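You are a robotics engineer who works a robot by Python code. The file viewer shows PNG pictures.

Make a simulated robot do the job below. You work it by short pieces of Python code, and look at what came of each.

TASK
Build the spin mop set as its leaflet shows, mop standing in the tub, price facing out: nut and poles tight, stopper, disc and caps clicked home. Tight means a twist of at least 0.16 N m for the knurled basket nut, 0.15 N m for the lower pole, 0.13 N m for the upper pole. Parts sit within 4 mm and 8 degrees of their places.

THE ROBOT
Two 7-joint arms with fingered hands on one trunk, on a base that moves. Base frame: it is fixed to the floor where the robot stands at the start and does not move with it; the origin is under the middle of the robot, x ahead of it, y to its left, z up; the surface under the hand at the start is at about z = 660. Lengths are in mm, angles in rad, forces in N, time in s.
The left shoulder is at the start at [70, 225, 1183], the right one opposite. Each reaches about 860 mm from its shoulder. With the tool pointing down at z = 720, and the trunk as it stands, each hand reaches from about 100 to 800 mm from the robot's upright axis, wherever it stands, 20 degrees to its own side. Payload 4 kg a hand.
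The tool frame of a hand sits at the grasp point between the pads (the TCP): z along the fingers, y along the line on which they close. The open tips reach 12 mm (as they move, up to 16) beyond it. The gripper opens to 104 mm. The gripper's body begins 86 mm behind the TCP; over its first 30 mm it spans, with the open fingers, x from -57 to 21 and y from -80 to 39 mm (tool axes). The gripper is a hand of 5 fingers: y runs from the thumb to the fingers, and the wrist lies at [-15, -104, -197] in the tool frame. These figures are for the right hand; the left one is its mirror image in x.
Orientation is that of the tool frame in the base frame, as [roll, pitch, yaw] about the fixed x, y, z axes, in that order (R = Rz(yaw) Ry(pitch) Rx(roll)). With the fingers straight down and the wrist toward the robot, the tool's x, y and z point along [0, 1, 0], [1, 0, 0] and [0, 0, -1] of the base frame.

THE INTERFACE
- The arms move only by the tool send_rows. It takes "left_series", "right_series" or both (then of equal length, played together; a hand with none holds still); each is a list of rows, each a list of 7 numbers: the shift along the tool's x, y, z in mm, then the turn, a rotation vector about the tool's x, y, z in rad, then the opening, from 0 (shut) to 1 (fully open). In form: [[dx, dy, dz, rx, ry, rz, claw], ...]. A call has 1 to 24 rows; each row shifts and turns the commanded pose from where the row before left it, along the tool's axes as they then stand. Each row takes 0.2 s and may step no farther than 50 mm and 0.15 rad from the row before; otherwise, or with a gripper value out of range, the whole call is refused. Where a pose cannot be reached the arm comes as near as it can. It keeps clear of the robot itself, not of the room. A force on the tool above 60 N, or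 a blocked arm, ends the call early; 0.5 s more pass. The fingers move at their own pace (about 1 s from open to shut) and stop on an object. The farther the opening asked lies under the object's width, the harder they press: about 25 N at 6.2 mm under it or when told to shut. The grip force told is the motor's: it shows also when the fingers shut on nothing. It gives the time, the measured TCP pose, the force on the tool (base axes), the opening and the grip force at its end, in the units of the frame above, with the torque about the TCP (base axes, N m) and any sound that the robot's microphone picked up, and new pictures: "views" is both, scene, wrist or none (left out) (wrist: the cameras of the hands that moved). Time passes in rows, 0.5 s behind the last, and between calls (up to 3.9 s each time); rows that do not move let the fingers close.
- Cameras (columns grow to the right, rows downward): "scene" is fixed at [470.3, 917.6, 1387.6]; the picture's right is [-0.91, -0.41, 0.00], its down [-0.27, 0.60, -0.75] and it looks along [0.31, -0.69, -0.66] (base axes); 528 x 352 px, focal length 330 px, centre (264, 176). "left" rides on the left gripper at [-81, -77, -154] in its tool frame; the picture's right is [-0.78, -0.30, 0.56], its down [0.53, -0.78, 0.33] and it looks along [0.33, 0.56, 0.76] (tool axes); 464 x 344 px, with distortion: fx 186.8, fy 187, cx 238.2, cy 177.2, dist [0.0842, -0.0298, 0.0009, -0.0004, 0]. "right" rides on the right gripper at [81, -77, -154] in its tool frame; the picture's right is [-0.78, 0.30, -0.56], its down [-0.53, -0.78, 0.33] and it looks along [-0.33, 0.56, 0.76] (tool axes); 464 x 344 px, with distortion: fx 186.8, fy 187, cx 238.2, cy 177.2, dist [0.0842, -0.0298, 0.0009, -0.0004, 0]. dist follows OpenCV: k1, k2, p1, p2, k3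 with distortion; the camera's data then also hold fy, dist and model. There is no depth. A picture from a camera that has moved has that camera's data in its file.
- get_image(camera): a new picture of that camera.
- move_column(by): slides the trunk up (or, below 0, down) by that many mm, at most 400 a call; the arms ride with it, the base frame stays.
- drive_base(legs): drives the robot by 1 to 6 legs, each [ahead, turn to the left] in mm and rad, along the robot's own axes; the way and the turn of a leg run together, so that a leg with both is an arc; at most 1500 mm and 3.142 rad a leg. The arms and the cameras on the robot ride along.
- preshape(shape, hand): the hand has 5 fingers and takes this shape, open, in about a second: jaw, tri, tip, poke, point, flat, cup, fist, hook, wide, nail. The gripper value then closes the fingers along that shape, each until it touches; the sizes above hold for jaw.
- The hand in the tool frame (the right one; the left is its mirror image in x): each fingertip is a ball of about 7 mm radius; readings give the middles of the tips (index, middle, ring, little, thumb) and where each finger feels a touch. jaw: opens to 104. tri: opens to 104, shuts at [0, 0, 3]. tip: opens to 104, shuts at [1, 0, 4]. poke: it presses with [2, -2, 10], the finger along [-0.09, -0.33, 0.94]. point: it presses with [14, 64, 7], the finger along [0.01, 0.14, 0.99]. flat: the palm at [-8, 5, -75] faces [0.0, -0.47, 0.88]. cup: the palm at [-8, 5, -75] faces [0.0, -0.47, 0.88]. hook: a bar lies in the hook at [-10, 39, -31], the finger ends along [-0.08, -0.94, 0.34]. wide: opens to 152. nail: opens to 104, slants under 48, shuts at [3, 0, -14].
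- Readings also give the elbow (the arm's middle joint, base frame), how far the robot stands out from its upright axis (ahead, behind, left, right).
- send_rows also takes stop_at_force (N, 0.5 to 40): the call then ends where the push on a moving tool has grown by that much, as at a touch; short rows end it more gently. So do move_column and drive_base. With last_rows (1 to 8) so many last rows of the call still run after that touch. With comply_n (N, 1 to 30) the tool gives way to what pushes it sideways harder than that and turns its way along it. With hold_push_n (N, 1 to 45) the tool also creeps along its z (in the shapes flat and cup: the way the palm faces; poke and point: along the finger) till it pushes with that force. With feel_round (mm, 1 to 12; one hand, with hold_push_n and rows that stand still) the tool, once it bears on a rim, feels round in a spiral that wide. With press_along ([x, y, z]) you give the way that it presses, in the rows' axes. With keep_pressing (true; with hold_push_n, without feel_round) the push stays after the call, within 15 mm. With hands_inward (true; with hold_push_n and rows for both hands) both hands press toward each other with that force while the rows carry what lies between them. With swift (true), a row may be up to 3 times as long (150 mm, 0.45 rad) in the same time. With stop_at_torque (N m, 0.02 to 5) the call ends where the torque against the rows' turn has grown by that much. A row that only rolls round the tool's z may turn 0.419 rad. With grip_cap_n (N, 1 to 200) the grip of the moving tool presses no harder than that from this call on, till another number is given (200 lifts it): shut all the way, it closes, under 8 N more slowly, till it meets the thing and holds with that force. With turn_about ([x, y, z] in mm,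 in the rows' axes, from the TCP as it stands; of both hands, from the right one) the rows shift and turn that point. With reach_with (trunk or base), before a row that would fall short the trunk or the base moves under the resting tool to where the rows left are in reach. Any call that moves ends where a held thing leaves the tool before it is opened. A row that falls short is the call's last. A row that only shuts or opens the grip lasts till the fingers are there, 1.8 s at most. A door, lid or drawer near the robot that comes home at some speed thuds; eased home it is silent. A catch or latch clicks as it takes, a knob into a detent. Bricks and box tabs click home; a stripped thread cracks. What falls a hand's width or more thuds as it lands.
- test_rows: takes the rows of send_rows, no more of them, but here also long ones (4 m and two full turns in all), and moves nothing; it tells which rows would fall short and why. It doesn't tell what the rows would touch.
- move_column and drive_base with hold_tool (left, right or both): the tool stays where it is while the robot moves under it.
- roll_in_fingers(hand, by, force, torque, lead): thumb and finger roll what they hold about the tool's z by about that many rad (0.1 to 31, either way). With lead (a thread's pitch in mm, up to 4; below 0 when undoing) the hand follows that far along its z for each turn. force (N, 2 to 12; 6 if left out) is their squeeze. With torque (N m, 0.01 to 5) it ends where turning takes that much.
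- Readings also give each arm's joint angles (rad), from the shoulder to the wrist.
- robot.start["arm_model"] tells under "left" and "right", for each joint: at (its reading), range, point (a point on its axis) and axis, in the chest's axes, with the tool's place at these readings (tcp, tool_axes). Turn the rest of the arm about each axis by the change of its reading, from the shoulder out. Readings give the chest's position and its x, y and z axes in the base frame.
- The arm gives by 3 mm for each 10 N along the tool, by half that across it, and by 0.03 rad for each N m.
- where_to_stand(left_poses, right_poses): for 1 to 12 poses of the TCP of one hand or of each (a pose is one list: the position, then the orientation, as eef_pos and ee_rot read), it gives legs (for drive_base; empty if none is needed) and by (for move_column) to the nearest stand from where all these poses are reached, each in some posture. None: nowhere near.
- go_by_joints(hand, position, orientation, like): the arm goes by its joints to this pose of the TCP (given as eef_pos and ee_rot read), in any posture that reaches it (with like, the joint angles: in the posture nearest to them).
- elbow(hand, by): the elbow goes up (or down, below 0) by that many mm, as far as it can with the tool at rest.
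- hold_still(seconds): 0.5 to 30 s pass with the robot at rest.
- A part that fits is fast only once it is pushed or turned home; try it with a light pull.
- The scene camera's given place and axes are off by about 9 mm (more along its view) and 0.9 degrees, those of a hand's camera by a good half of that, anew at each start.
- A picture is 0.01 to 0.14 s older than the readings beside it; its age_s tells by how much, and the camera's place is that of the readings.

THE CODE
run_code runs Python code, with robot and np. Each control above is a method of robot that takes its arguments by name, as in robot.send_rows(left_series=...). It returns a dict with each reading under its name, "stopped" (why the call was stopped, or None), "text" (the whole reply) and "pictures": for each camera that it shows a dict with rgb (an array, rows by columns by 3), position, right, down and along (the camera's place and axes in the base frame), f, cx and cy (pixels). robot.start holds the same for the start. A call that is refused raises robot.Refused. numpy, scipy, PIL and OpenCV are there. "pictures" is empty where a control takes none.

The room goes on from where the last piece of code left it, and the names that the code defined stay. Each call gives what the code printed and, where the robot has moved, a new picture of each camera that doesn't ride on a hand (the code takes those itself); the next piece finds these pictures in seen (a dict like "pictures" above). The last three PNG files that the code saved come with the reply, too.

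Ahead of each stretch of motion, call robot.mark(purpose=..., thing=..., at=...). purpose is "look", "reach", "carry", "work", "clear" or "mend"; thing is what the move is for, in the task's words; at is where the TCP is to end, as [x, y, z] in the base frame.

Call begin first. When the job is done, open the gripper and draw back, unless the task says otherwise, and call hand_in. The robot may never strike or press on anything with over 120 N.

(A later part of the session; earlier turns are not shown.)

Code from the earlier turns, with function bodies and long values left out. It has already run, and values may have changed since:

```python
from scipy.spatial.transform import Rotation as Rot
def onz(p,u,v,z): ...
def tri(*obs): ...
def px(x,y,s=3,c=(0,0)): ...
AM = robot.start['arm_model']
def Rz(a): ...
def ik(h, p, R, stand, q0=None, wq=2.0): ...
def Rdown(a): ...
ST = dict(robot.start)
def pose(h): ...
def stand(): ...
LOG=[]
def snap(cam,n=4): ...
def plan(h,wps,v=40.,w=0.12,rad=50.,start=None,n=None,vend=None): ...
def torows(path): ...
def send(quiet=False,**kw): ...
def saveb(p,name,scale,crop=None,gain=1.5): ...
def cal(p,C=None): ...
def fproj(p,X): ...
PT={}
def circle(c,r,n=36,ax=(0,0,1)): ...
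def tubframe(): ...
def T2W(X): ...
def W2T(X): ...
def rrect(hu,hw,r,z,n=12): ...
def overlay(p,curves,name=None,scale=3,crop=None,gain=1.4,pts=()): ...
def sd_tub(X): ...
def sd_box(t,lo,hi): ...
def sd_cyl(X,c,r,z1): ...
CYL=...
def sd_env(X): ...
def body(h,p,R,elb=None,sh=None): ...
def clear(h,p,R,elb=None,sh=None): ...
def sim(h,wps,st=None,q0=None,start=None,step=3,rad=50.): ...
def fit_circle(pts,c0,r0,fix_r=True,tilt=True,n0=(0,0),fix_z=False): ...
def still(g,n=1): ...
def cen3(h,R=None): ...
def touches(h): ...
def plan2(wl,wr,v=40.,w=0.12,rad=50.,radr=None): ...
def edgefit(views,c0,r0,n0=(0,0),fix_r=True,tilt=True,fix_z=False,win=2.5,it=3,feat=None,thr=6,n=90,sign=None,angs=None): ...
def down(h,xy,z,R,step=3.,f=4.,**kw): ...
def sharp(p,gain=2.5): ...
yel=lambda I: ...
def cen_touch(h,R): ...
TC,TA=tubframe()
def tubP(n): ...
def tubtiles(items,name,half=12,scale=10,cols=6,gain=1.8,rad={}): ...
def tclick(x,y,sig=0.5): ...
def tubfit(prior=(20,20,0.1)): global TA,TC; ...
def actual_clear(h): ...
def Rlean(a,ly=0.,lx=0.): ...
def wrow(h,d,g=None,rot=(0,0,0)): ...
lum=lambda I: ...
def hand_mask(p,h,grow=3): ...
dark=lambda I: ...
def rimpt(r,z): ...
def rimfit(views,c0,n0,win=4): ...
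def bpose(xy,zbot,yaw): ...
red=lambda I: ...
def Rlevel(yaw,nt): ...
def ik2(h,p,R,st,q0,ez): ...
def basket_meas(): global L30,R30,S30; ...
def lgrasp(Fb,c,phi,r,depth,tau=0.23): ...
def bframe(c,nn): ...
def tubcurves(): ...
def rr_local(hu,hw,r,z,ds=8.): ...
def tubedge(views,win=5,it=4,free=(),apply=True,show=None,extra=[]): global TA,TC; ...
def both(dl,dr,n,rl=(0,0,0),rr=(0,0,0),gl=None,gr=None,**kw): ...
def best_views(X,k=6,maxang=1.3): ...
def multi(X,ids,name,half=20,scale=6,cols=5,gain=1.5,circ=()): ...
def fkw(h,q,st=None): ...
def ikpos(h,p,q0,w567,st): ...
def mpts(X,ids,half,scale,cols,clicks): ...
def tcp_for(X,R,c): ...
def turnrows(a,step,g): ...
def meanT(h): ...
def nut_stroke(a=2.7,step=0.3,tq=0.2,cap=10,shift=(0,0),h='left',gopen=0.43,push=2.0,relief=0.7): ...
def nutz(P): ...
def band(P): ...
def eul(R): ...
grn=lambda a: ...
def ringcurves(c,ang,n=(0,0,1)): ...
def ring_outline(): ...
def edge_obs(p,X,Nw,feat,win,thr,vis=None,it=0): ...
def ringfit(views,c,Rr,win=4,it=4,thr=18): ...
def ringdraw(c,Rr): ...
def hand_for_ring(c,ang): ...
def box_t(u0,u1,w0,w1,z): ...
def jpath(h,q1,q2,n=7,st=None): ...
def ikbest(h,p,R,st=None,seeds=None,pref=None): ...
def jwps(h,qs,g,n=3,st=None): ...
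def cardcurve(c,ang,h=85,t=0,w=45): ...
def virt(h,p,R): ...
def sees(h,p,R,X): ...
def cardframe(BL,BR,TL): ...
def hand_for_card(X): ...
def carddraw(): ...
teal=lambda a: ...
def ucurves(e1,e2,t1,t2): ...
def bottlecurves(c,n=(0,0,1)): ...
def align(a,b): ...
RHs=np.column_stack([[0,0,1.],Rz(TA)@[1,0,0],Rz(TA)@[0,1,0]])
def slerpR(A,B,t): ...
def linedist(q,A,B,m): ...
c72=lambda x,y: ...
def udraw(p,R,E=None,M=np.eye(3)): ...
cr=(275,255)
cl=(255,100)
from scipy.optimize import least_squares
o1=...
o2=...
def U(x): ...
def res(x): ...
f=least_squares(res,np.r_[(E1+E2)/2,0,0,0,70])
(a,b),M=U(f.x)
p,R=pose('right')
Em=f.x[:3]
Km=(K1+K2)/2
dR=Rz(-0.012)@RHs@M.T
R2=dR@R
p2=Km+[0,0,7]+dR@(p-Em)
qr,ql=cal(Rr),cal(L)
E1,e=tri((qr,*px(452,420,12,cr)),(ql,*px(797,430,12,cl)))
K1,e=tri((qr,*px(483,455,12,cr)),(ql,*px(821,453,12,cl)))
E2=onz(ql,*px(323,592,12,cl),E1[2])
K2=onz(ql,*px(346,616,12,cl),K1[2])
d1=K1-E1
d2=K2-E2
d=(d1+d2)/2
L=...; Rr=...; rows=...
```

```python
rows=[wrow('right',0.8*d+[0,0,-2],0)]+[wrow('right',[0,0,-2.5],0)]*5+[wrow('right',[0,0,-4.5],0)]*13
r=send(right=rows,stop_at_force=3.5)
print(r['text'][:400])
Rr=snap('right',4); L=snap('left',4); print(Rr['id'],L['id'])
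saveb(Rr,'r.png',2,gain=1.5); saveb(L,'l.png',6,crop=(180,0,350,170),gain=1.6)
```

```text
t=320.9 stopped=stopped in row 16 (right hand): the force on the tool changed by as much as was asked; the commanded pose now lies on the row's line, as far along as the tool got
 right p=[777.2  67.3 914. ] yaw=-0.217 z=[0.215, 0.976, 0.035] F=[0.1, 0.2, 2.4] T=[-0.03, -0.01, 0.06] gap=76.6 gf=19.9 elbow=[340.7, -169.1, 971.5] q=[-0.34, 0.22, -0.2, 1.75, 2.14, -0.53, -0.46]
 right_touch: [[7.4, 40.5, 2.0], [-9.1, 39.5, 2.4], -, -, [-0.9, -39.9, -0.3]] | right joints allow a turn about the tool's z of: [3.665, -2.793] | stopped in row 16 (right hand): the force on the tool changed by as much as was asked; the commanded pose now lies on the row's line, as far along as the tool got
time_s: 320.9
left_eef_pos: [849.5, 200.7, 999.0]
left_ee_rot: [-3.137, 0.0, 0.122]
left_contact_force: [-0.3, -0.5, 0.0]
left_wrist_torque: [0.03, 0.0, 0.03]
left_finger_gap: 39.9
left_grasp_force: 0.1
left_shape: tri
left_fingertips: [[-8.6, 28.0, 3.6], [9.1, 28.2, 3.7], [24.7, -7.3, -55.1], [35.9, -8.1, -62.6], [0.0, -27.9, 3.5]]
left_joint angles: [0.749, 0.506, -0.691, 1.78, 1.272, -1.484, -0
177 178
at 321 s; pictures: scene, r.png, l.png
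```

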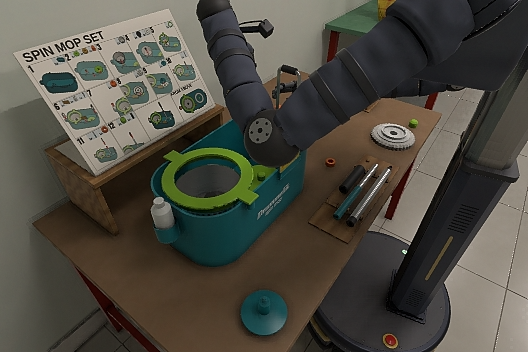

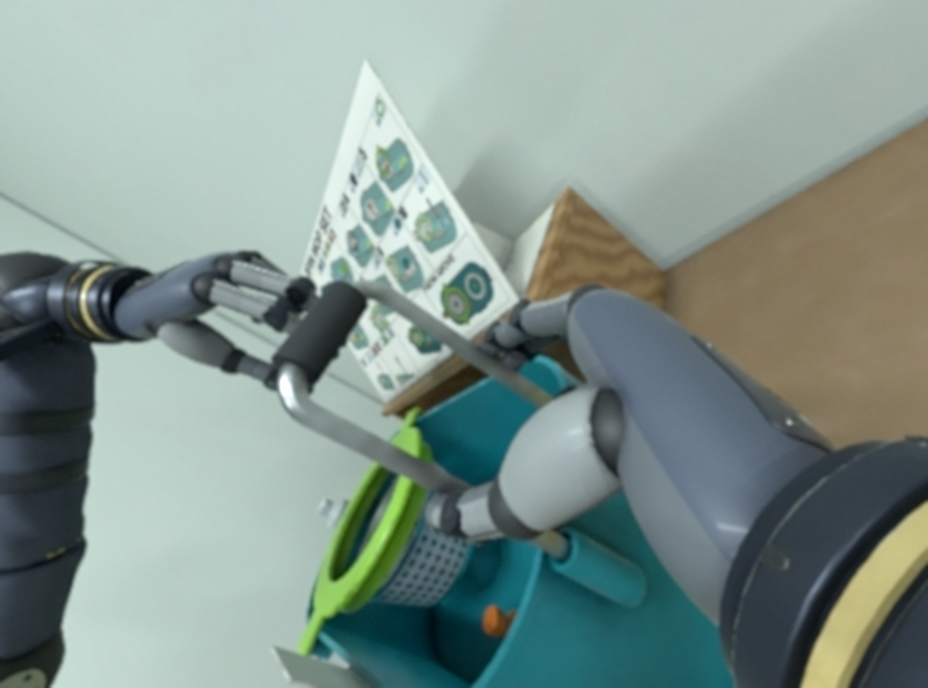

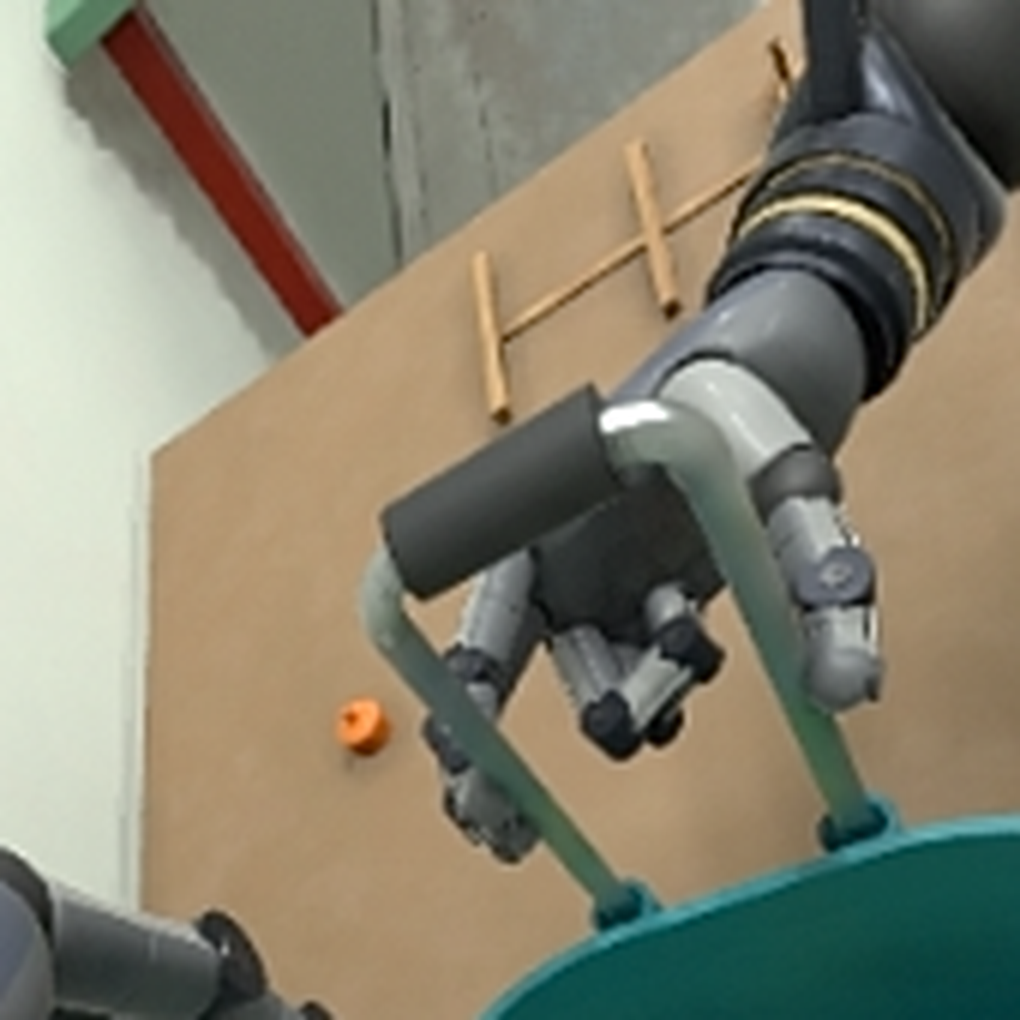

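```python
q=cal(LOG[175])
cs=[circle(np.r_[K1[:2],z],10.5) for z in (844,799,794,789)]
overlay(LOG[175],cs,'r.png',12,crop=(275,255,365,335))
print(CYL)
```

```text
{'bottle': (array([707.83,  -1.91, 767.16]), 20, 768), 'teal': (array([615.81, 587.67, 730.21]), 15, 732), 'card': (array([685.48, 271.13,   0.  ]), 47, 911), 'holder': (array([877.09, 553.6 , 812.69]), 27, 814), 'ring': (array([847.36, 409.83, 760.94]), 115, 857), 'cstand': (array([ 577, -462]), 52, 690)}
at 321 s; pictures: r.png
```

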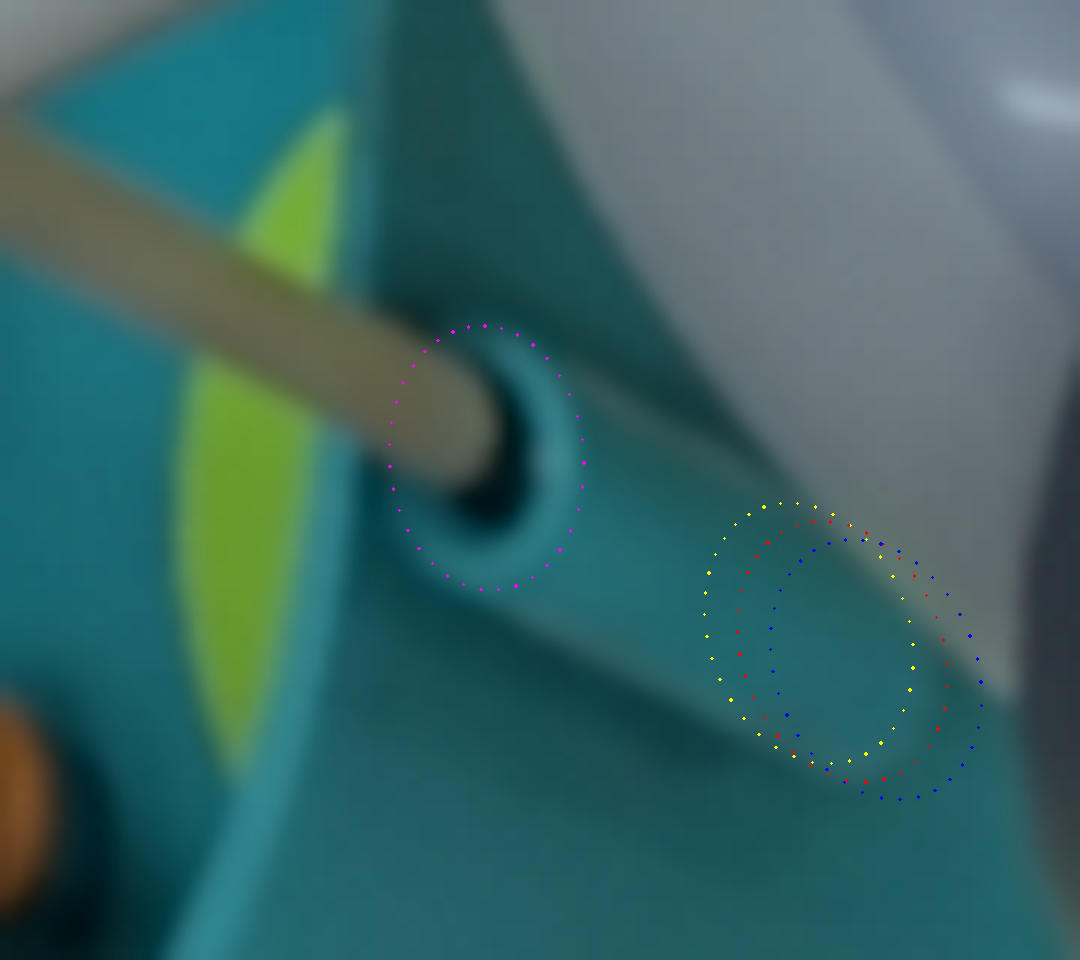

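```python
CYL['U1']=(np.r_[K1[:2],0],10,1005); CYL['U2']=(np.r_[K2[:2],0],10,1005); CYL['U3']=(np.r_[(K1+K2)[:2]/2,0],14,1005)
CYL['bottle']=(np.array([877.5,553.7,0]),22,883)
Xm=np.array([453,-247,680]); Xc=np.array([940,-265,675])
print(best_views(Xm,14)); print(best_views(Xc,14))
ids=[i for _,i,_ in best_views(Xm,40)][::5][:6]; print(ids)
multi(Xm,ids,'m.png',half=65,scale=4,cols=3,gain=1.1)
idc=[i for _,i,_ in best_views(Xc,10)]; print(idc)
multi(Xc,idc,'c.png',half=14,scale=10,cols=5,gain=1.2)
print({k:np.round(v,1) for k,v in PT.items()})
```

```text
[(np.float64(1.22), 104, 'left'), (np.float64(1.3), 103, 'left'), (np.float64(1.46), 95, 'left'), (np.float64(1.59), 96, 'left'), (np.float64(1.72), 97, 'left'), (np.float64(1.91), 92, 'left'), (np.float64(2.62), 2, 'right'), (np.float64(3.61), 17, 'left'), (np.float64(3.61), 22, 'left'), (np.float64(4.08), 164, 'left'), (np.float64(4.08), 170, 'left'), (np.float64(4.08), 172, 'left'), (np.float64(4.08), 174, 'left'), (np.float64(4.08), 176, 'left')]
[(np.float64(1.12), 38, 'right'), (np.float64(1.12), 39, 'right'), (np.float64(1.31), 35, 'right'), (np.float64(1.54), 51, 'right'), (np.float64(1.62), 53, 'right'), (np.float64(1.68), 55, 'right'), (np.float64(2.5), 127, 'right'), (np.float64(2.53), 125, 'right'), (np.float64(2.59), 128, 'right'), (np.float64(2.59), 157, 'left'), (np.float64(2.65), 154, 'left'), (np.float64(2.66), 126, 'right'), (np.float64(2.91), 144, 'right'), (np.float64(2.96), 93, 'right')]
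[104, 92, 170, 0, 14, 37]
[38, 39, 35, 51, 53, 55, 127, 125, 128, 157]
{'leafTL': array([1227. ,  505.7, 1125.3]), 'leafBL': array([1080.9,  536.2,  866.4]), 'leafBR': array([993.7, 125.9, 866.1]), 'leafTR': array([1138.1,   95.2, 1127.7]), 'collar': array([628.6,   2. , 675.4]), 'bottle': array([705.7,  -1. , 769.3]), 'gknob': array([585.4, 417.8, 692.7]), 'washer': array([513.4, -62.6, 677.5]), 'shaft': array([844.6, 408.8, 760.9]), 'bFL': array([611.5, 288. , 663.1]), 'bNL': array([489.7, 315.1, 666.6]), 'bNR': array([408.2, -76.2, 664.9]), 'sockF': array([712.7, 435. , 850. ]), 'sockB': array([975.4, 382.3, 849.7]), 'pin': array([800.8, 192.8, 688.5]), 'ocap': array([ 940.1, -265.4,  684.8]), 'stopper': array([ 900.9, -320.9,  707.1]), 'tstud': array([614.8, 586.6, 732.2]), 'sock1': array([741. ,  72.2, 844.9]), 'sock2': array([808.8,  58.1, 845.9]), 'brass': array([1074.5,   -1.2,  672.6]), 'drain': array([761.7, 312.7, 677. ]), '_shaft': array([847.5, 406.2, 760.9]), '_sockF': array([715.4, 435.9, 849.9]), '_sockB': array([978.1, 383.5, 849.6]), '_sock1': array([744.3,  73. , 844.7]), 'bhole': array([1046.5, -146. ,  671.8]), '_drain': array([764.3, 310.4, 677.3]), '_pin': array([803. , 190.4, 688.9]), '_st': array([764.3, 310.4, 714. ]), '_sock2': array([811.9,  59. , 845.7])}
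at 321 s; pictures: m.png, c.png
```

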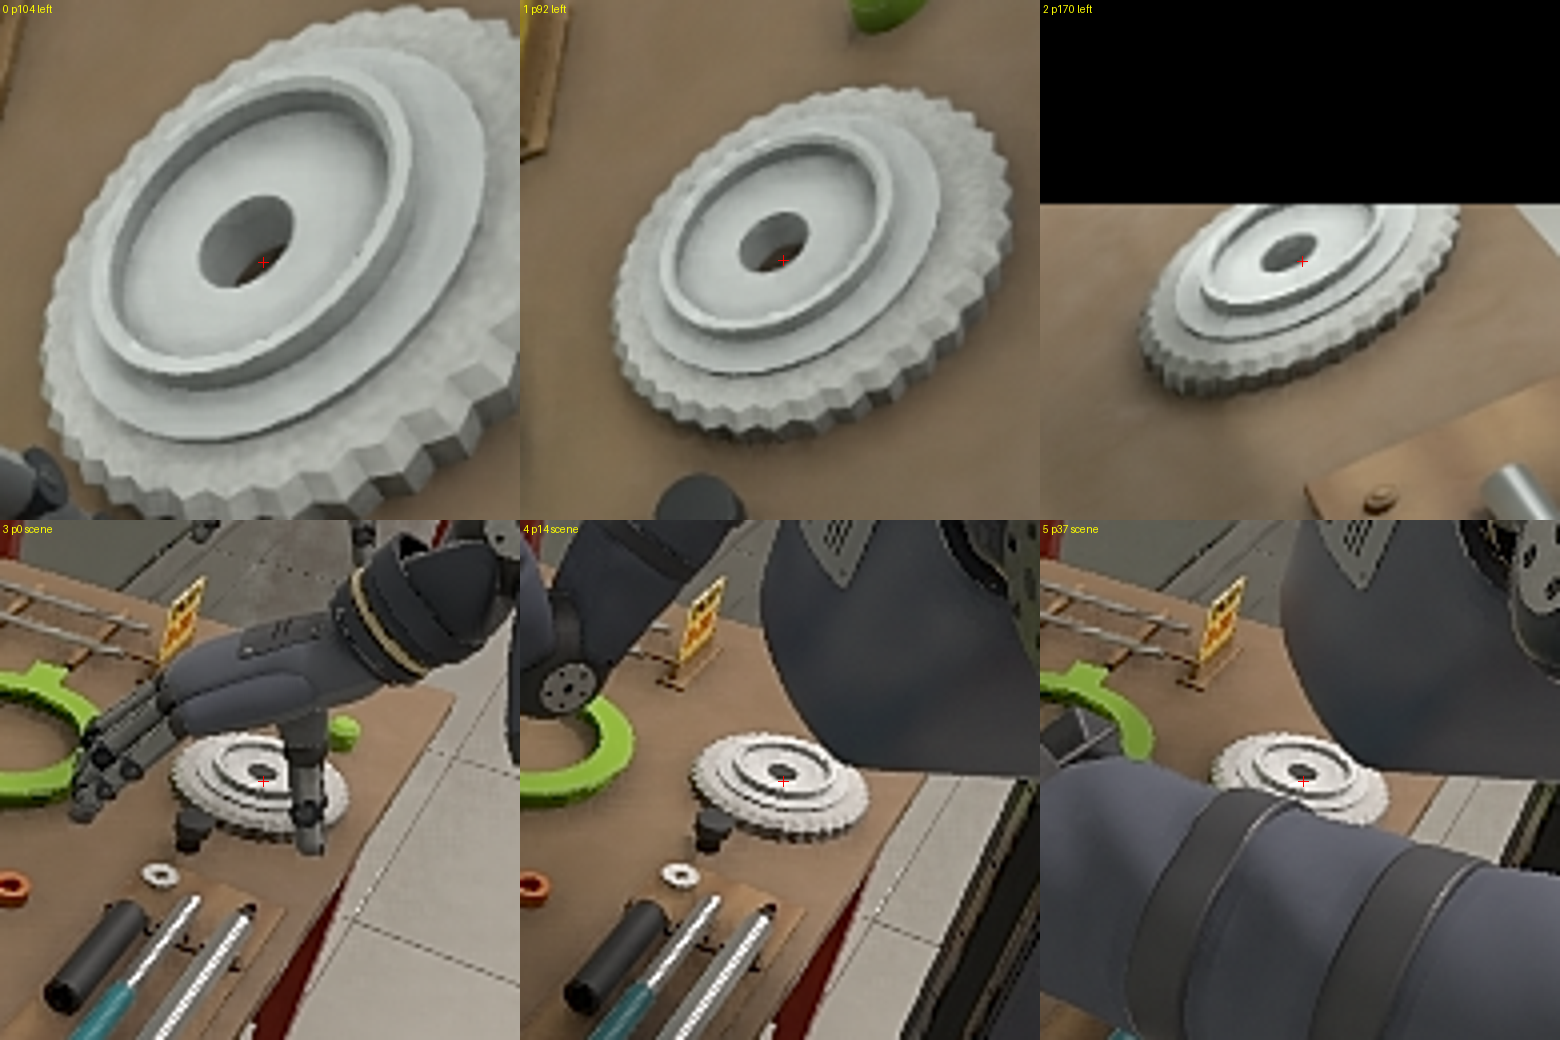

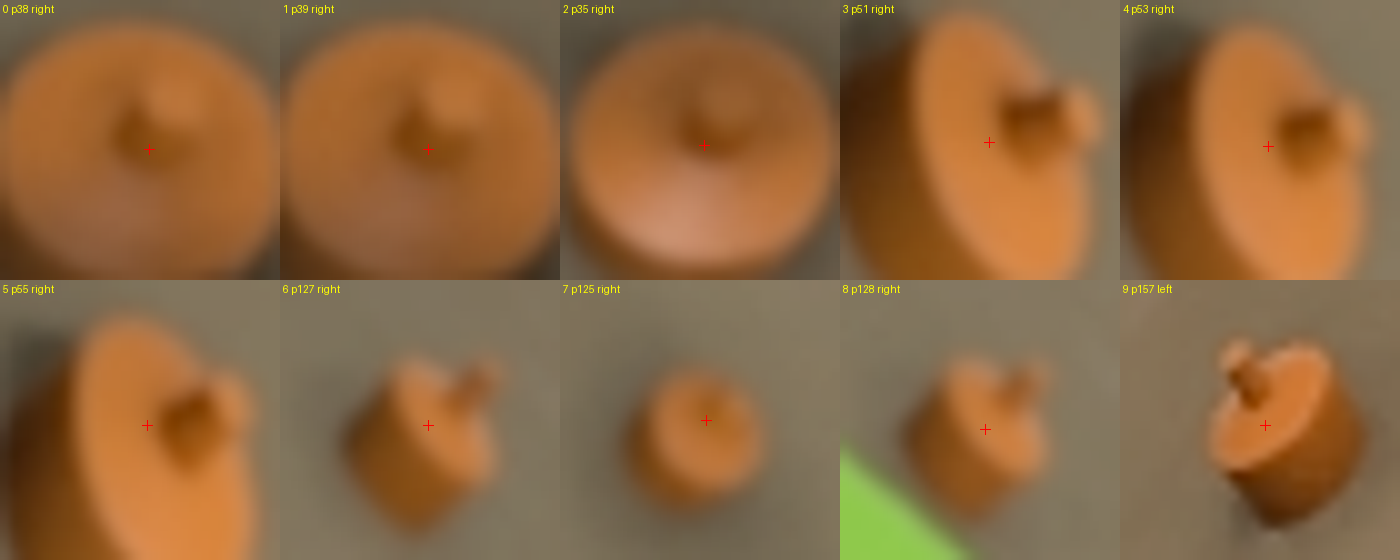

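```python
ids=[104,92,170,2,14,168]
multi(Xm,ids,'m.png',half=65,scale=4,cols=3,gain=1.1,circ=[circle(np.array([455,-249,695]),45),circle(np.array([455,-249,686]),14)])
idc=[38,51,157,127,178,35]
multi(Xc,idc,'c.png',half=22,scale=10,cols=3,gain=1.2,circ=[circle(np.array([940,-265.4,677]),14.5),circle(np.array([940,-265.4,661]),14.5)])
```

```text
at 321 s; pictures: m.png, c.png
```

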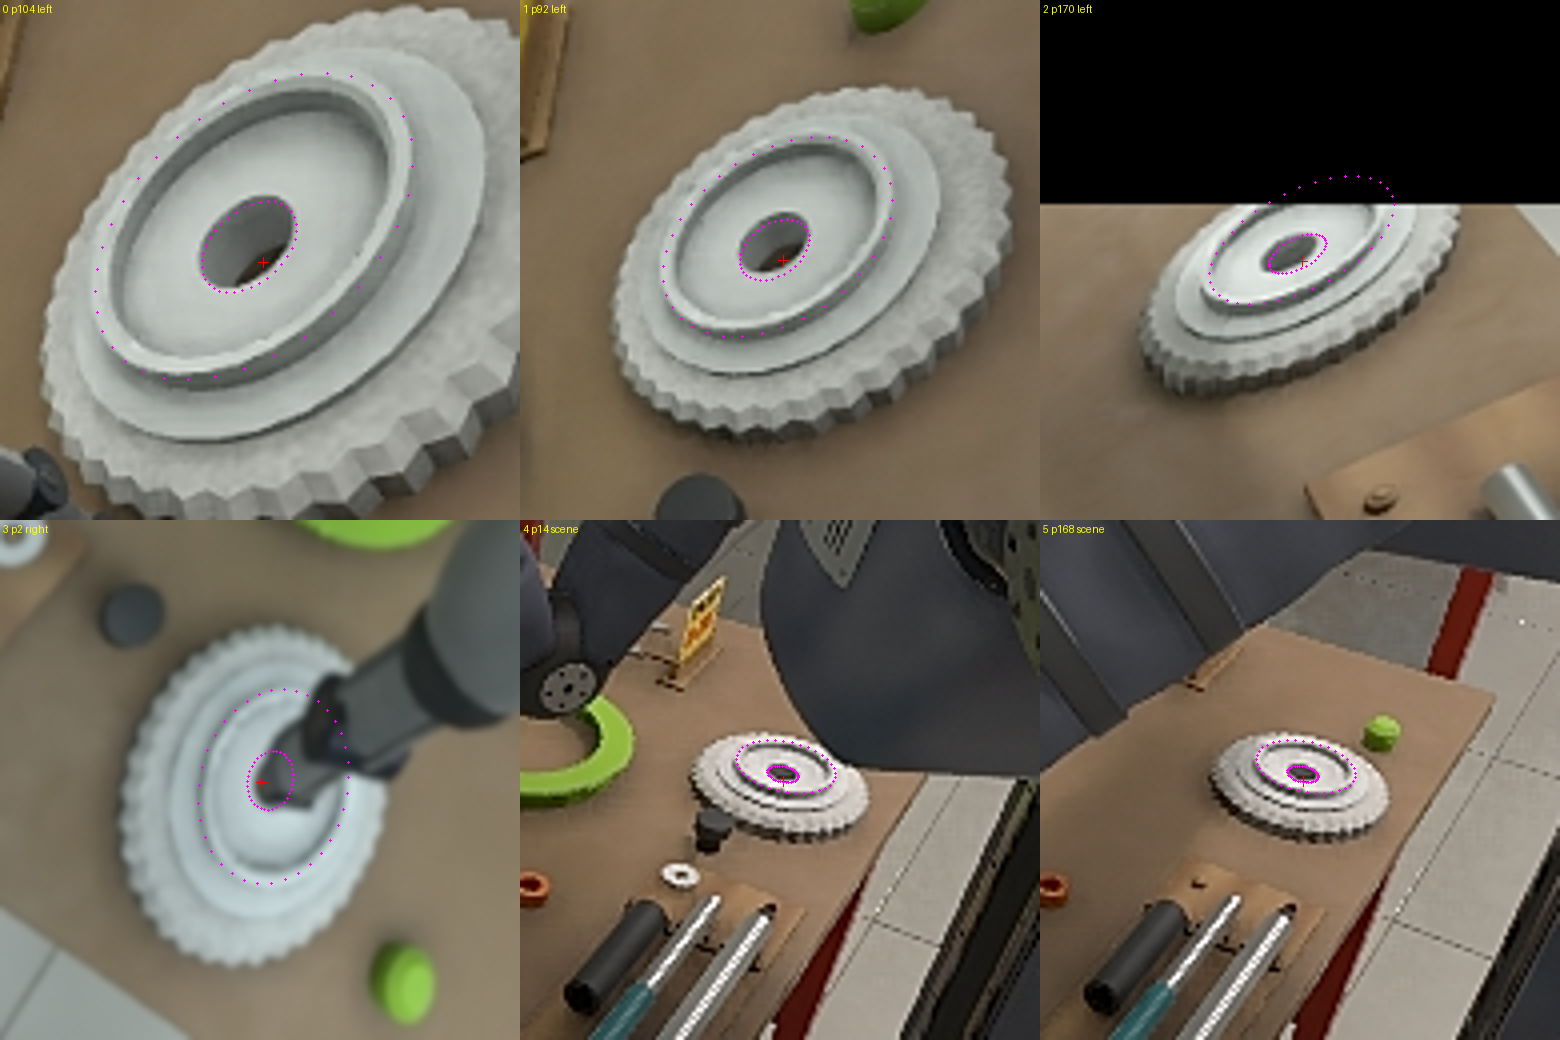

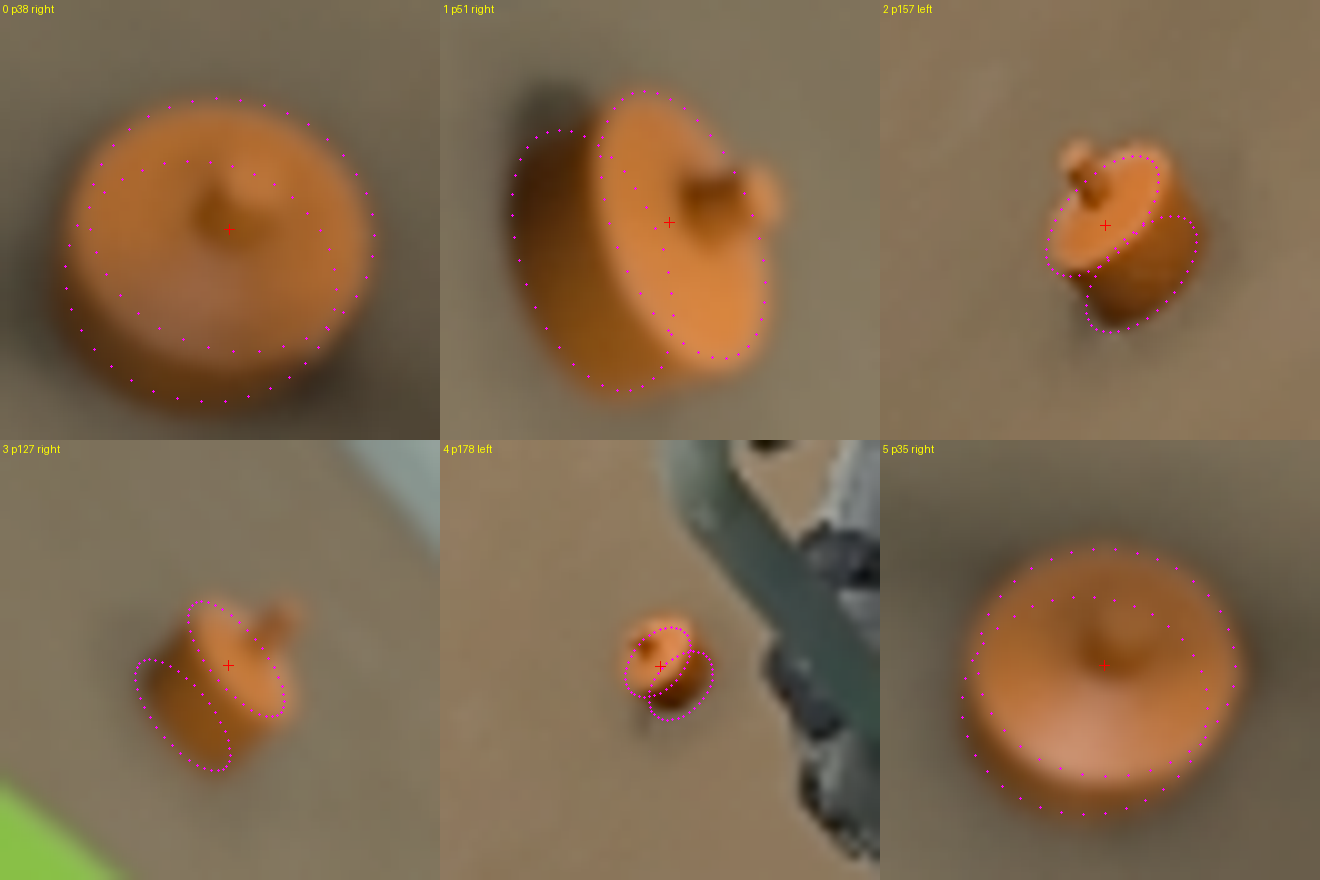

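```python
lum=lambda I:I.mean(-1)
V=[LOG[i] for i in (104,92,95,174,168)]
c,n,r_,e,k=edgefit(V,[455,-249,688],14,fix_r=False,tilt=False,feat=lambda I:-lum(I),thr=10); print(c,r_,e,k)
for i in (104,103,92,95):
    print(i,edgefit([LOG[i]],c,r_,fix_r=False,tilt=False,fix_z=True,feat=lambda I:-lum(I),thr=10))
c1=edgefit([LOG[104]],c,r_,fix_r=False,tilt=False,fix_z=True,feat=lambda I:-lum(I),thr=10)[0]
uv=fproj(cal(LOG[104]),c1)[0].astype(int)
overlay(LOG[104],[circle(c1,14,40),circle(c1+[0,0,8],45,90),circle(c1+[0,0,0],45,90),circle(c1,62,90),circle(c1+[0,0,8],40.5,90)],'m.png',8,crop=(uv[0]-65,uv[1]-65,uv[0]+85,uv[1]+80),gain=1.1)
```

```text
[ 456.18 -252.94  684.85] 14.208912295940577 1.2572096999281266 [85, 90, 90, 90, 90]
104 (array([ 456.09, -252.31,  684.85]), array([0., 0., 1.]), np.float64(14.330009795741985), np.float64(0.2591361670504277), [90])
103 (array([ 455.95, -252.64,  684.85]), array([0., 0., 1.]), np.float64(14.317459783971254), np.float64(0.2674992848082236), [90])
92 (array([ 455.07, -253.81,  684.85]), array([0., 0., 1.]), np.float64(14.238180450154575), np.float64(0.26339634267305667), [90])
95 (array([ 456.7 , -252.39,  684.85]), array([0., 0., 1.]), np.float64(14.302738651733854), np.float64(0.2670039571349208), [90])
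at 321 s; pictures: m.png
```

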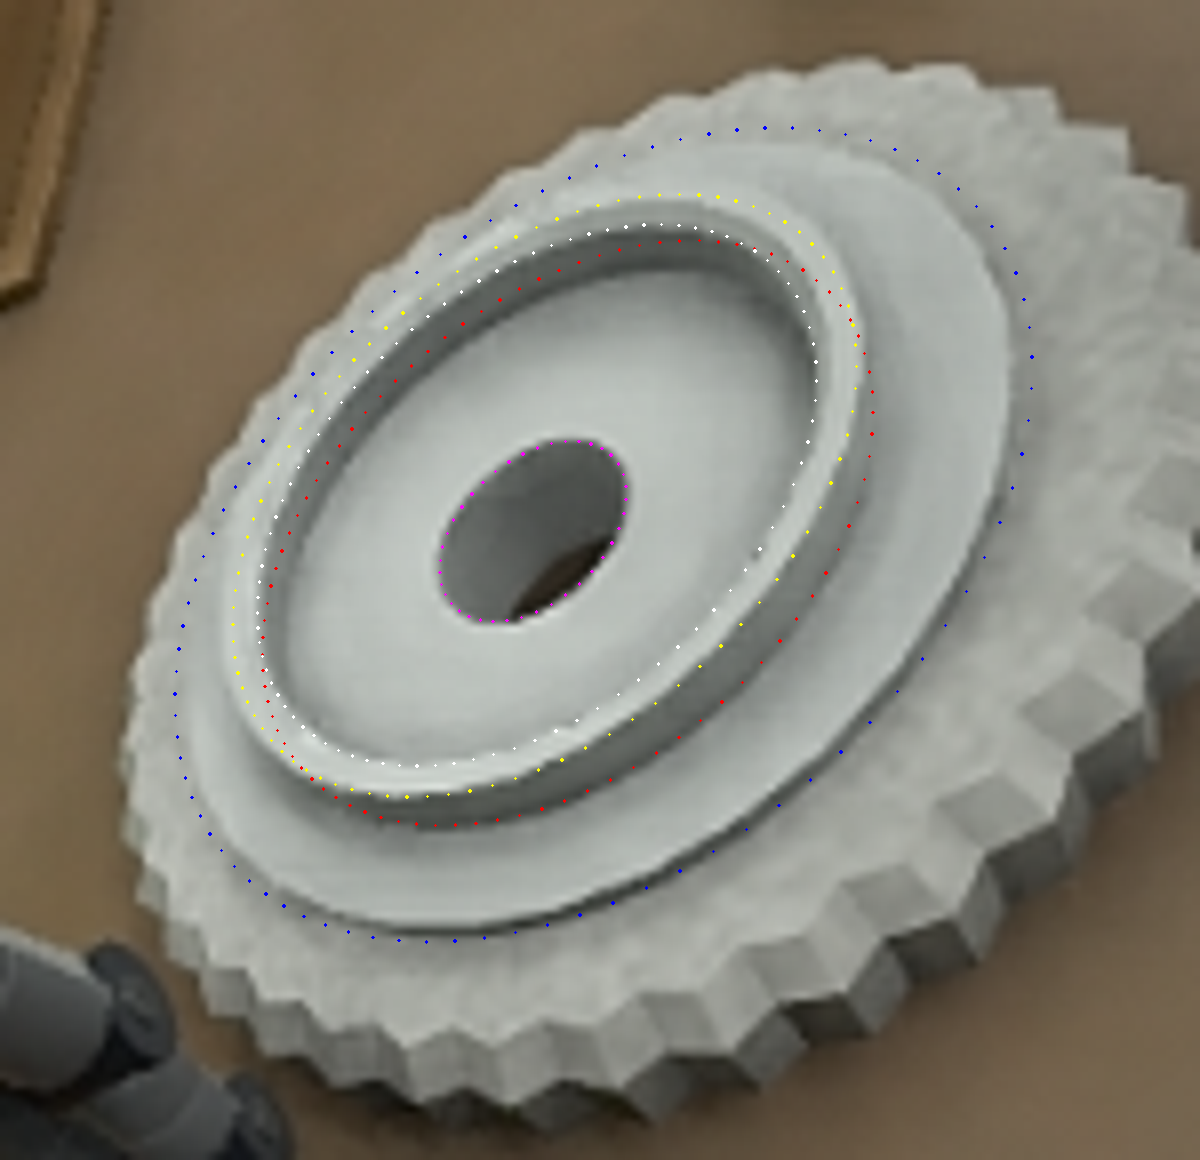

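```python
MH=np.array([456,-252.6,685.]); OC=np.array([940.3,-266,661.])
st0=stand(); print(st0, ST['left_joint angles'],ST['right_joint angles'])
print(AM['left']['range'],AM['right']['range'])
```

```text
(359.9, 122.3, np.float64(0.0016999983623361729), 1283.7) [0.749, 0.506, -0.691, 1.78, 1.272, -1.484, -0.588] [-0.344, 0.218, -0.197, 1.751, 2.143, -0.527, -0.464]
[[-1.15192, 2.96706], [-0.40143, 2.56563], [-2.56563, 2.56563], [0.03491, 2.51327], [-2.86234, 2.86234], [-2.00713, 2.00713], [-3.00197, 3.00197]] [[-1.15192, 2.96706], [-0.40143, 2.56563], [-2.56563, 2.56563], [0.03491, 2.51327], [-2.86234, 2.86234], [-2.00713, 2.00713], [-3.00197, 3.00197]]
at 321 s; pictures: none, as the robot has not moved
```

```python
for hd in (-0.7,-0.9,-1.05):
  for cz in (1283,1200):
    st=(360,122,hd,cz); print('--- heading',hd,cz)
    for yaw in (-0.8,-1.2,-1.6):
        R=Rdown(yaw); p=OC+[0,0,12]
        q,e,pts=ik('left',p,R,st,[0.3,0.4,-0.5,1.2,0.5,-1.2,-0.3],wq=1.0)
        print(' L',yaw,'e=%.0f'%e,q,pts[3].round(0),clear('left',p,R,pts[3],pts[1]))
    for yaw in (-0.3,-0.8):
        R=Rdown(yaw); p=MH+[0,0,10]
        q,e,pts=ik('right',p,R,st,[-0.3,0.3,0.2,1.8,0.,-1.2,0.3],wq=1.0)
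        print(' R',yaw,'e=%.0f'%e,q,pts[3].round(0),clear('right',p,R,pts[3],pts[1]))
```

```text
--- heading -0.7 1283
 L -0.8 e=34 [ 0.84 -0.15 -0.62  0.13  0.11 -0.31  0.45] [ 714.   41. 1079.] [(26, 'fore', 'U1'), (27, 'fore', 'U3')]
 L -1.2 e=41 [ 0.85 -0.1  -0.54  0.12  0.91 -0.35 -0.71] [ 728.   50. 1081.] [(16, 'fore', 'U3'), (20, 'fore', 'U1')]
 L -1.6 e=59 [ 0.87 -0.07 -0.42  0.13  1.11 -0.56 -1.33] [ 741.   56. 1086.] [(11, 'fore', 'U2'), (14, 'fore', 'U3')]
 R -0.3 e=0 [-0.46  0.51 -0.28  1.82  0.33 -0.58 -0.02] [  82. -142. 1014.] [(65, 'palm', 'table'), (148, 'palm', 'cstand')]
 R -0.8 e=0 [-0.55  0.1  -0.07  1.86 -0.14 -0.68  0.3 ] [131. -20. 992.] [(65, 'palm', 'table'), (152, 'palm', 'cstand')]
--- heading -0.7 1200
 L -0.8 e=0 [ 0.78 -0.08 -0.5   0.51  0.09 -0.65  0.36] [722.  64. 980.] [(-40, 'elbow', 'U1'), (-12, 'elbow', 'U3')]
 L -1.2 e=0 [ 0.88 -0.07 -0.43  0.33  0.62 -0.58 -0.49] [ 741.   55. 1004.] [(-43, 'elbow', 'U1'), (-29, 'elbow', 'U3')]
 L -1.6 e=18 [ 0.99 -0.05 -0.66  0.13  1.26 -0.69 -1.2 ] [ 757.   44. 1034.] [(-19, 'elbow', 'U3'), (-14, 'elbow', 'U1')]
 R -0.3 e=0 [-0.54  0.53 -0.15  2.12  0.37 -0.82 -0.02] [  63. -135.  944.] [(65, 'palm', 'table'), (148, 'palm', 'cstand')]
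 R -0.8 e=0 [-0.6   0.15 -0.07  2.16 -0.1  -0.93  0.3 ] [111. -23. 919.] [(65, 'palm', 'table'), (152, 'palm', 'cstand')]
--- heading -0.9 1283
 L -0.8 e=0 [ 0.77  0.04 -0.49  0.23  0.13 -0.36  0.44] [ 734.   20. 1058.] [(18, 'elbow', 'U1'), (20, 'elbow', 'U3')]
 L -1.2 e=7 [ 0.82  0.07 -0.31  0.13  0.91 -0.37 -0.81] [ 751.   19. 1072.] [(25, 'fore', 'U3'), (29, 'elbow', 'U1')]
 L -1.6 e=27 [ 0.84  0.12 -0.41  0.13  1.28 -0.59 -1.38] [ 764.   25. 1078.] [(25, 'fore', 'U2'), (25, 'fore', 'U3')]
 R -0.3 e=0 [-0.28  0.41 -0.39  1.75  0.41 -0.7  -0.24] [  88. -100.  984.] [(65, 'palm', 'table'), (148, 'palm', 'cstand')]
 R -0.8 e=0 [-0.4   0.1  -0.22  1.79 -0.12 -0.74  0.21] [135.  -4. 973.] [(65, 'palm', 'table'), (152, 'palm', 'cstand')]
--- heading -0.9 1200
 L -0.8 e=0 [ 0.55  0.14 -0.32  0.93  0.06 -0.82  0.37] [728.  84. 931.] [(-45, 'elbow', 'U1'), (-25, 'fore', 'U3')]
 L -1.2 e=0 [ 0.6   0.22 -0.37  0.85  0.54 -0.76 -0.25] [754.  91. 944.] [(-51, 'fore', 'U3'), (-41, 'elbow', 'U1')]
 L -1.6 e=0 [ 0.73  0.2  -0.29  0.6   0.89 -0.86 -0.97] [770.  63. 971.] [(-58, 'elbow', 'U3'), (-32, 'elbow', 'U1')]
 R -0.3 e=0 [-0.32  0.43 -0.3   2.04  0.4  -0.95 -0.19] [ 76. -95. 907.] [(65, 'palm', 'table'), (148, 'palm', 'cstand')]
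 R -0.8 e=0 [-0.43  0.14 -0.24  2.08 -0.1  -0.99  0.21] [120.  -7. 894.] [(65, 'palm', 'table'), (152, 'palm', 'cstand')]
--- heading -1.05 1283
 L -0.8 e=0 [ 0.5   0.2  -0.22  0.69  0.05 -0.55  0.41] [ 730.   55. 1008.] [(-39, 'elbow', 'U1'), (-18, 'elbow', 'U3')]
 L -1.2 e=0 [ 0.56  0.28 -0.3   0.58  0.73 -0.5  -0.45] [ 756.   54. 1023.] [(-31, 'elbow', 'U3'), (-28, 'elbow', 'U1')]
 L -1.6 e=5 [ 0.79  0.25 -0.19  0.13  1.22 -0.64 -1.44] [ 777.    2. 1071.] [(31, 'elbow', 'U3'), (34, 'fore', 'U2')]
 R -0.3 e=0 [-0.16  0.31 -0.45  1.67  0.45 -0.78 -0.4 ] [102. -68. 968.] [(65, 'palm', 'table'), (148, 'palm', 'cstand')]
 R -0.8 e=0 [-0.3   0.08 -0.33  1.72 -0.1  -0.76  0.13] [143.   9. 963.] [(65, 'palm', 'table'), (152, 'palm', 'cstand')]
--- heading -1.05 1200
 L -0.8 e=0 [ 0.4   0.26 -0.18  1.12  0.08 -0.88  0.39] [732.  90. 914.] [(-44, 'elbow', 'U1'), (-31, 'fore', 'U3')]
 L -1.2 e=0 [ 0.44  0.37 -0.26  1.05  0.55 -0.8  -0.17] [765. 101. 929.] [(-51, 'fore', 'U3'), (-30, 'fore', 'U2')]
 L -1.6 e=0 [ 0.54  0.39 -0.24  0.87  0.93 -0.89 -0.84] [781.  81. 947.] [(-51, 'elbow', 'U3'), (-44, 'fore', 'U2')]
 R -0.3 e=0 [-0.19  0.33 -0.4   1.96  0.41 -1.03 -0.31] [ 92. -65. 888.] [(65, 'palm', 'table'), (148, 'palm', 'cstand')]
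 R -0.8 e=0 [-0.32  0.11 -0.35  2.   -0.09 -1.03  0.13] [132.   9. 882.] [(65, 'palm', 'table'), (152, 'palm', 'cstand')]
at 321 s; pictures: none, as the robot has not moved
```

```python
BT=np.array([877.5,553.7,882.])
print(ST.get('stands out'), [k for k in ST.keys()])
for hd in (0.65,0.85,1.05):
  for cz in (1283,1360,1440):
    st=(360,122,hd,cz); print('--- heading',hd,cz)
    for yaw,lx in ((0.9,0),(1.3,0),(1.0,-0.3)):
        R=Rlean(yaw,0,lx); p=BT+[0,0,0]
        q,e,pts=ik('right',p,R,st,[0.3,0.4,-0.2,1.2,0.,-1.2,0.],wq=1.0)
        cl_=[c for c in sorted([(round(float((d-body('right',p,R,pts[3],pts[1])[2]).min())),k) for k,d in sd_env(body('right',p,R,pts[3],pts[1])[1]).items()]) if c[1]!='bottle'][:3]
        print(' R',yaw,lx,'e=%.0f'%e,q,pts[3].round(0),cl_)
```

```text
[555.0, 270.0, 453.0, 355.0] ['stopped', 'text', 'time_s', 'left_eef_pos', 'left_ee_rot', 'left_contact_force', 'left_wrist_torque', 'left_finger_gap', 'left_grasp_force', 'left_shape', 'left_fingertips', 'left_joint angles', 'left_elbow', 'right_eef_pos', 'right_ee_rot', 'right_contact_force', 'right_wrist_torque', 'right_finger_gap', 'right_grasp_force', 'right_shape', 'right_fingertips', 'right_joint angles', 'right_elbow', 'trunk travel left (down, up)', 'robot x, y, heading', 'stands out', 'chest position', 'chest axes', 'pictures', 'arm_model', "left joints allow a turn about the tool's z of", 'left_touch', "right joints allow a turn about the tool's z of", 'stopped in row 8 (left hand)', 'left_mean force', 'right_mean force', 'stopped in row 5 (left hand)', 'right_touch', 'stopped in row 7 (right hand)', 'stopped in row 13 (right hand)', 'heard', 'stopped in row 8 (right hand)', 'stopped in row 3 (right hand)', 'stopped in row 9 (left hand)', 'stopped in row 3 (left hand)', 'stopped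 in row 7 (left hand)', 'stopped in row 15 (left hand)', 'stopped in row 16 (right hand)']
--- heading 0.65 1283
 R 0.9 0 e=0 [ 0.73 -0.21 -0.42  0.96 -0.02 -1.08  0.25] [ 686.  185. 1057.] [(61, 'ring'), (67, 'tub'), (73, 'U1')]
 R 1.3 0 e=0 [ 0.82 -0.09 -0.56  0.89  0.46 -1.02 -0.19] [ 728.  170. 1073.] [(58, 'U1'), (64, 'ring'), (69, 'U3')]
 R 1.0 -0.3 e=0 [ 0.52 -0.16 -0.39  1.19 -0.02 -0.78  0.11] [ 657.  141. 1011.] [(45, 'U1'), (56, 'ring'), (63, 'card')]
--- heading 0.65 1360
 R 0.9 0 e=0 [ 0.74 -0.26 -0.36  0.67 -0.08 -0.81  0.24] [ 678.  195. 1138.] [(61, 'ring'), (67, 'tub'), (98, 'holder')]
 R 1.3 0 e=0 [ 0.83 -0.17 -0.51  0.57  0.47 -0.76 -0.34] [ 713.  188. 1155.] [(64, 'ring'), (69, 'tub'), (98, 'holder')]
 R 1.0 -0.3 e=0 [ 0.52 -0.19 -0.36  0.92 -0.06 -0.53  0.1 ] [ 652.  147. 1090.] [(56, 'ring'), (64, 'tub'), (83, 'U1')]
--- heading 0.65 1440
 R 0.9 0 e=15 [ 0.89 -0.3  -0.57  0.13  0.04 -0.4   0.39] [ 688.  224. 1257.] [(61, 'ring'), (67, 'tub'), (98, 'holder')]
 R 1.3 0 e=23 [ 0.92 -0.24 -0.73  0.13  0.9  -0.42 -0.58] [ 705.  215. 1259.] [(64, 'ring'), (69, 'tub'), (98, 'holder')]
 R 1.0 -0.3 e=0 [ 0.69 -0.28 -0.15  0.32 -0.19 -0.11  0.06] [ 668.  191. 1209.] [(56, 'ring'), (64, 'tub'), (98, 'holder')]
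--- heading 0.85 1283
 R 0.9 0 e=0 [ 0.59 -0.04 -0.27  1.25 -0.03 -1.2   0.24] [ 692.  188. 1020.] [(61, 'ring'), (63, 'U1'), (63, 'card')]
 R 1.3 0 e=0 [ 0.63  0.04 -0.28  1.2   0.33 -1.17 -0.21] [ 721.  178. 1028.] [(47, 'U1'), (61, 'U3'), (64, 'ring')]
 R 1.0 -0.3 e=0 [ 0.4   0.02 -0.28  1.42 -0.01 -0.87  0.17] [673. 136. 987.] [(30, 'U1'), (47, 'card'), (56, 'ring')]
--- heading 0.85 1360
 R 0.9 0 e=0 [ 0.57 -0.04 -0.29  1.04 -0.04 -0.97  0.27] [ 688.  184. 1092.] [(61, 'ring'), (67, 'tub'), (90, 'U1')]
 R 1.3 0 e=0 [ 0.61  0.02 -0.27  0.98  0.34 -0.94 -0.29] [ 711.  180. 1101.] [(64, 'ring'), (69, 'tub'), (86, 'U1')]
 R 1.0 -0.3 e=0 [ 0.38 -0.01 -0.26  1.19 -0.05 -0.63  0.17] [ 662.  137. 1061.] [(55, 'U1'), (56, 'ring'), (64, 'tub')]
--- heading 0.85 1440
 R 0.9 0 e=0 [ 0.63 -0.09 -0.24  0.66 -0.11 -0.66  0.29] [ 686.  206. 1186.] [(61, 'ring'), (67, 'tub'), (98, 'holder')]
 R 1.3 0 e=0 [ 0.69 -0.05 -0.2   0.55  0.4  -0.64 -0.48] [ 709.  208. 1199.] [(64, 'ring'), (69, 'tub'), (98, 'holder')]
 R 1.0 -0.3 e=0 [ 0.44 -0.07 -0.19  0.83 -0.1  -0.33  0.14] [ 659.  162. 1151.] [(56, 'ring'), (64, 'tub'), (98, 'holder')]
--- heading 1.05 1283
 R 0.9 0 e=0 [ 0.45  0.14 -0.14  1.48  0.02 -1.28  0.27] [706. 187. 996.] [(42, 'card'), (57, 'U1'), (61, 'ring')]
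 R 1.3 0 e=0 [ 0.47  0.25 -0.16  1.43  0.39 -1.23 -0.13] [ 741.  173. 1007.] [(37, 'U1'), (46, 'U3'), (64, 'card')]
 R 1.0 -0.3 e=0 [ 0.26  0.17 -0.13  1.61  0.01 -0.92  0.23] [687. 133. 973.] [(17, 'U1'), (39, 'card'), (44, 'U3')]
--- heading 1.05 1360
 R 0.9 0 e=0 [ 0.41  0.12 -0.14  1.29 -0.01 -1.05  0.29] [ 695.  180. 1066.] [(61, 'ring'), (67, 'tub'), (70, 'U1')]
 R 1.3 0 e=0 [ 0.44  0.23 -0.18  1.23  0.4  -1.   -0.19] [ 729.  169. 1077.] [(60, 'U1'), (64, 'ring'), (69, 'tub')]
 R 1.0 -0.3 e=0 [ 0.23  0.13 -0.12  1.4  -0.03 -0.68  0.23] [ 673.  131. 1046.] [(37, 'U1'), (56, 'ring'), (63, 'U3')]
--- heading 1.05 1440
 R 0.9 0 e=0 [ 0.43  0.09 -0.14  0.99 -0.05 -0.78  0.31] [ 690.  191. 1149.] [(61, 'ring'), (67, 'tub'), (98, 'holder')]
 R 1.3 0 e=0 [ 0.47  0.18 -0.19  0.93  0.44 -0.75 -0.31] [ 720.  185. 1159.] [(64, 'ring'), (69, 'tub'), (98, 'holder')]
 R 1.0 -0.3 e=0 [ 0.27  0.08 -0.08  1.09 -0.07 -0.41  0.2 ] [ 663.  150. 1128.] [(56, 'ring'), (64, 'tub'), (98, 'holder')]
at 321 s; pictures: none, as the robot has not moved
```

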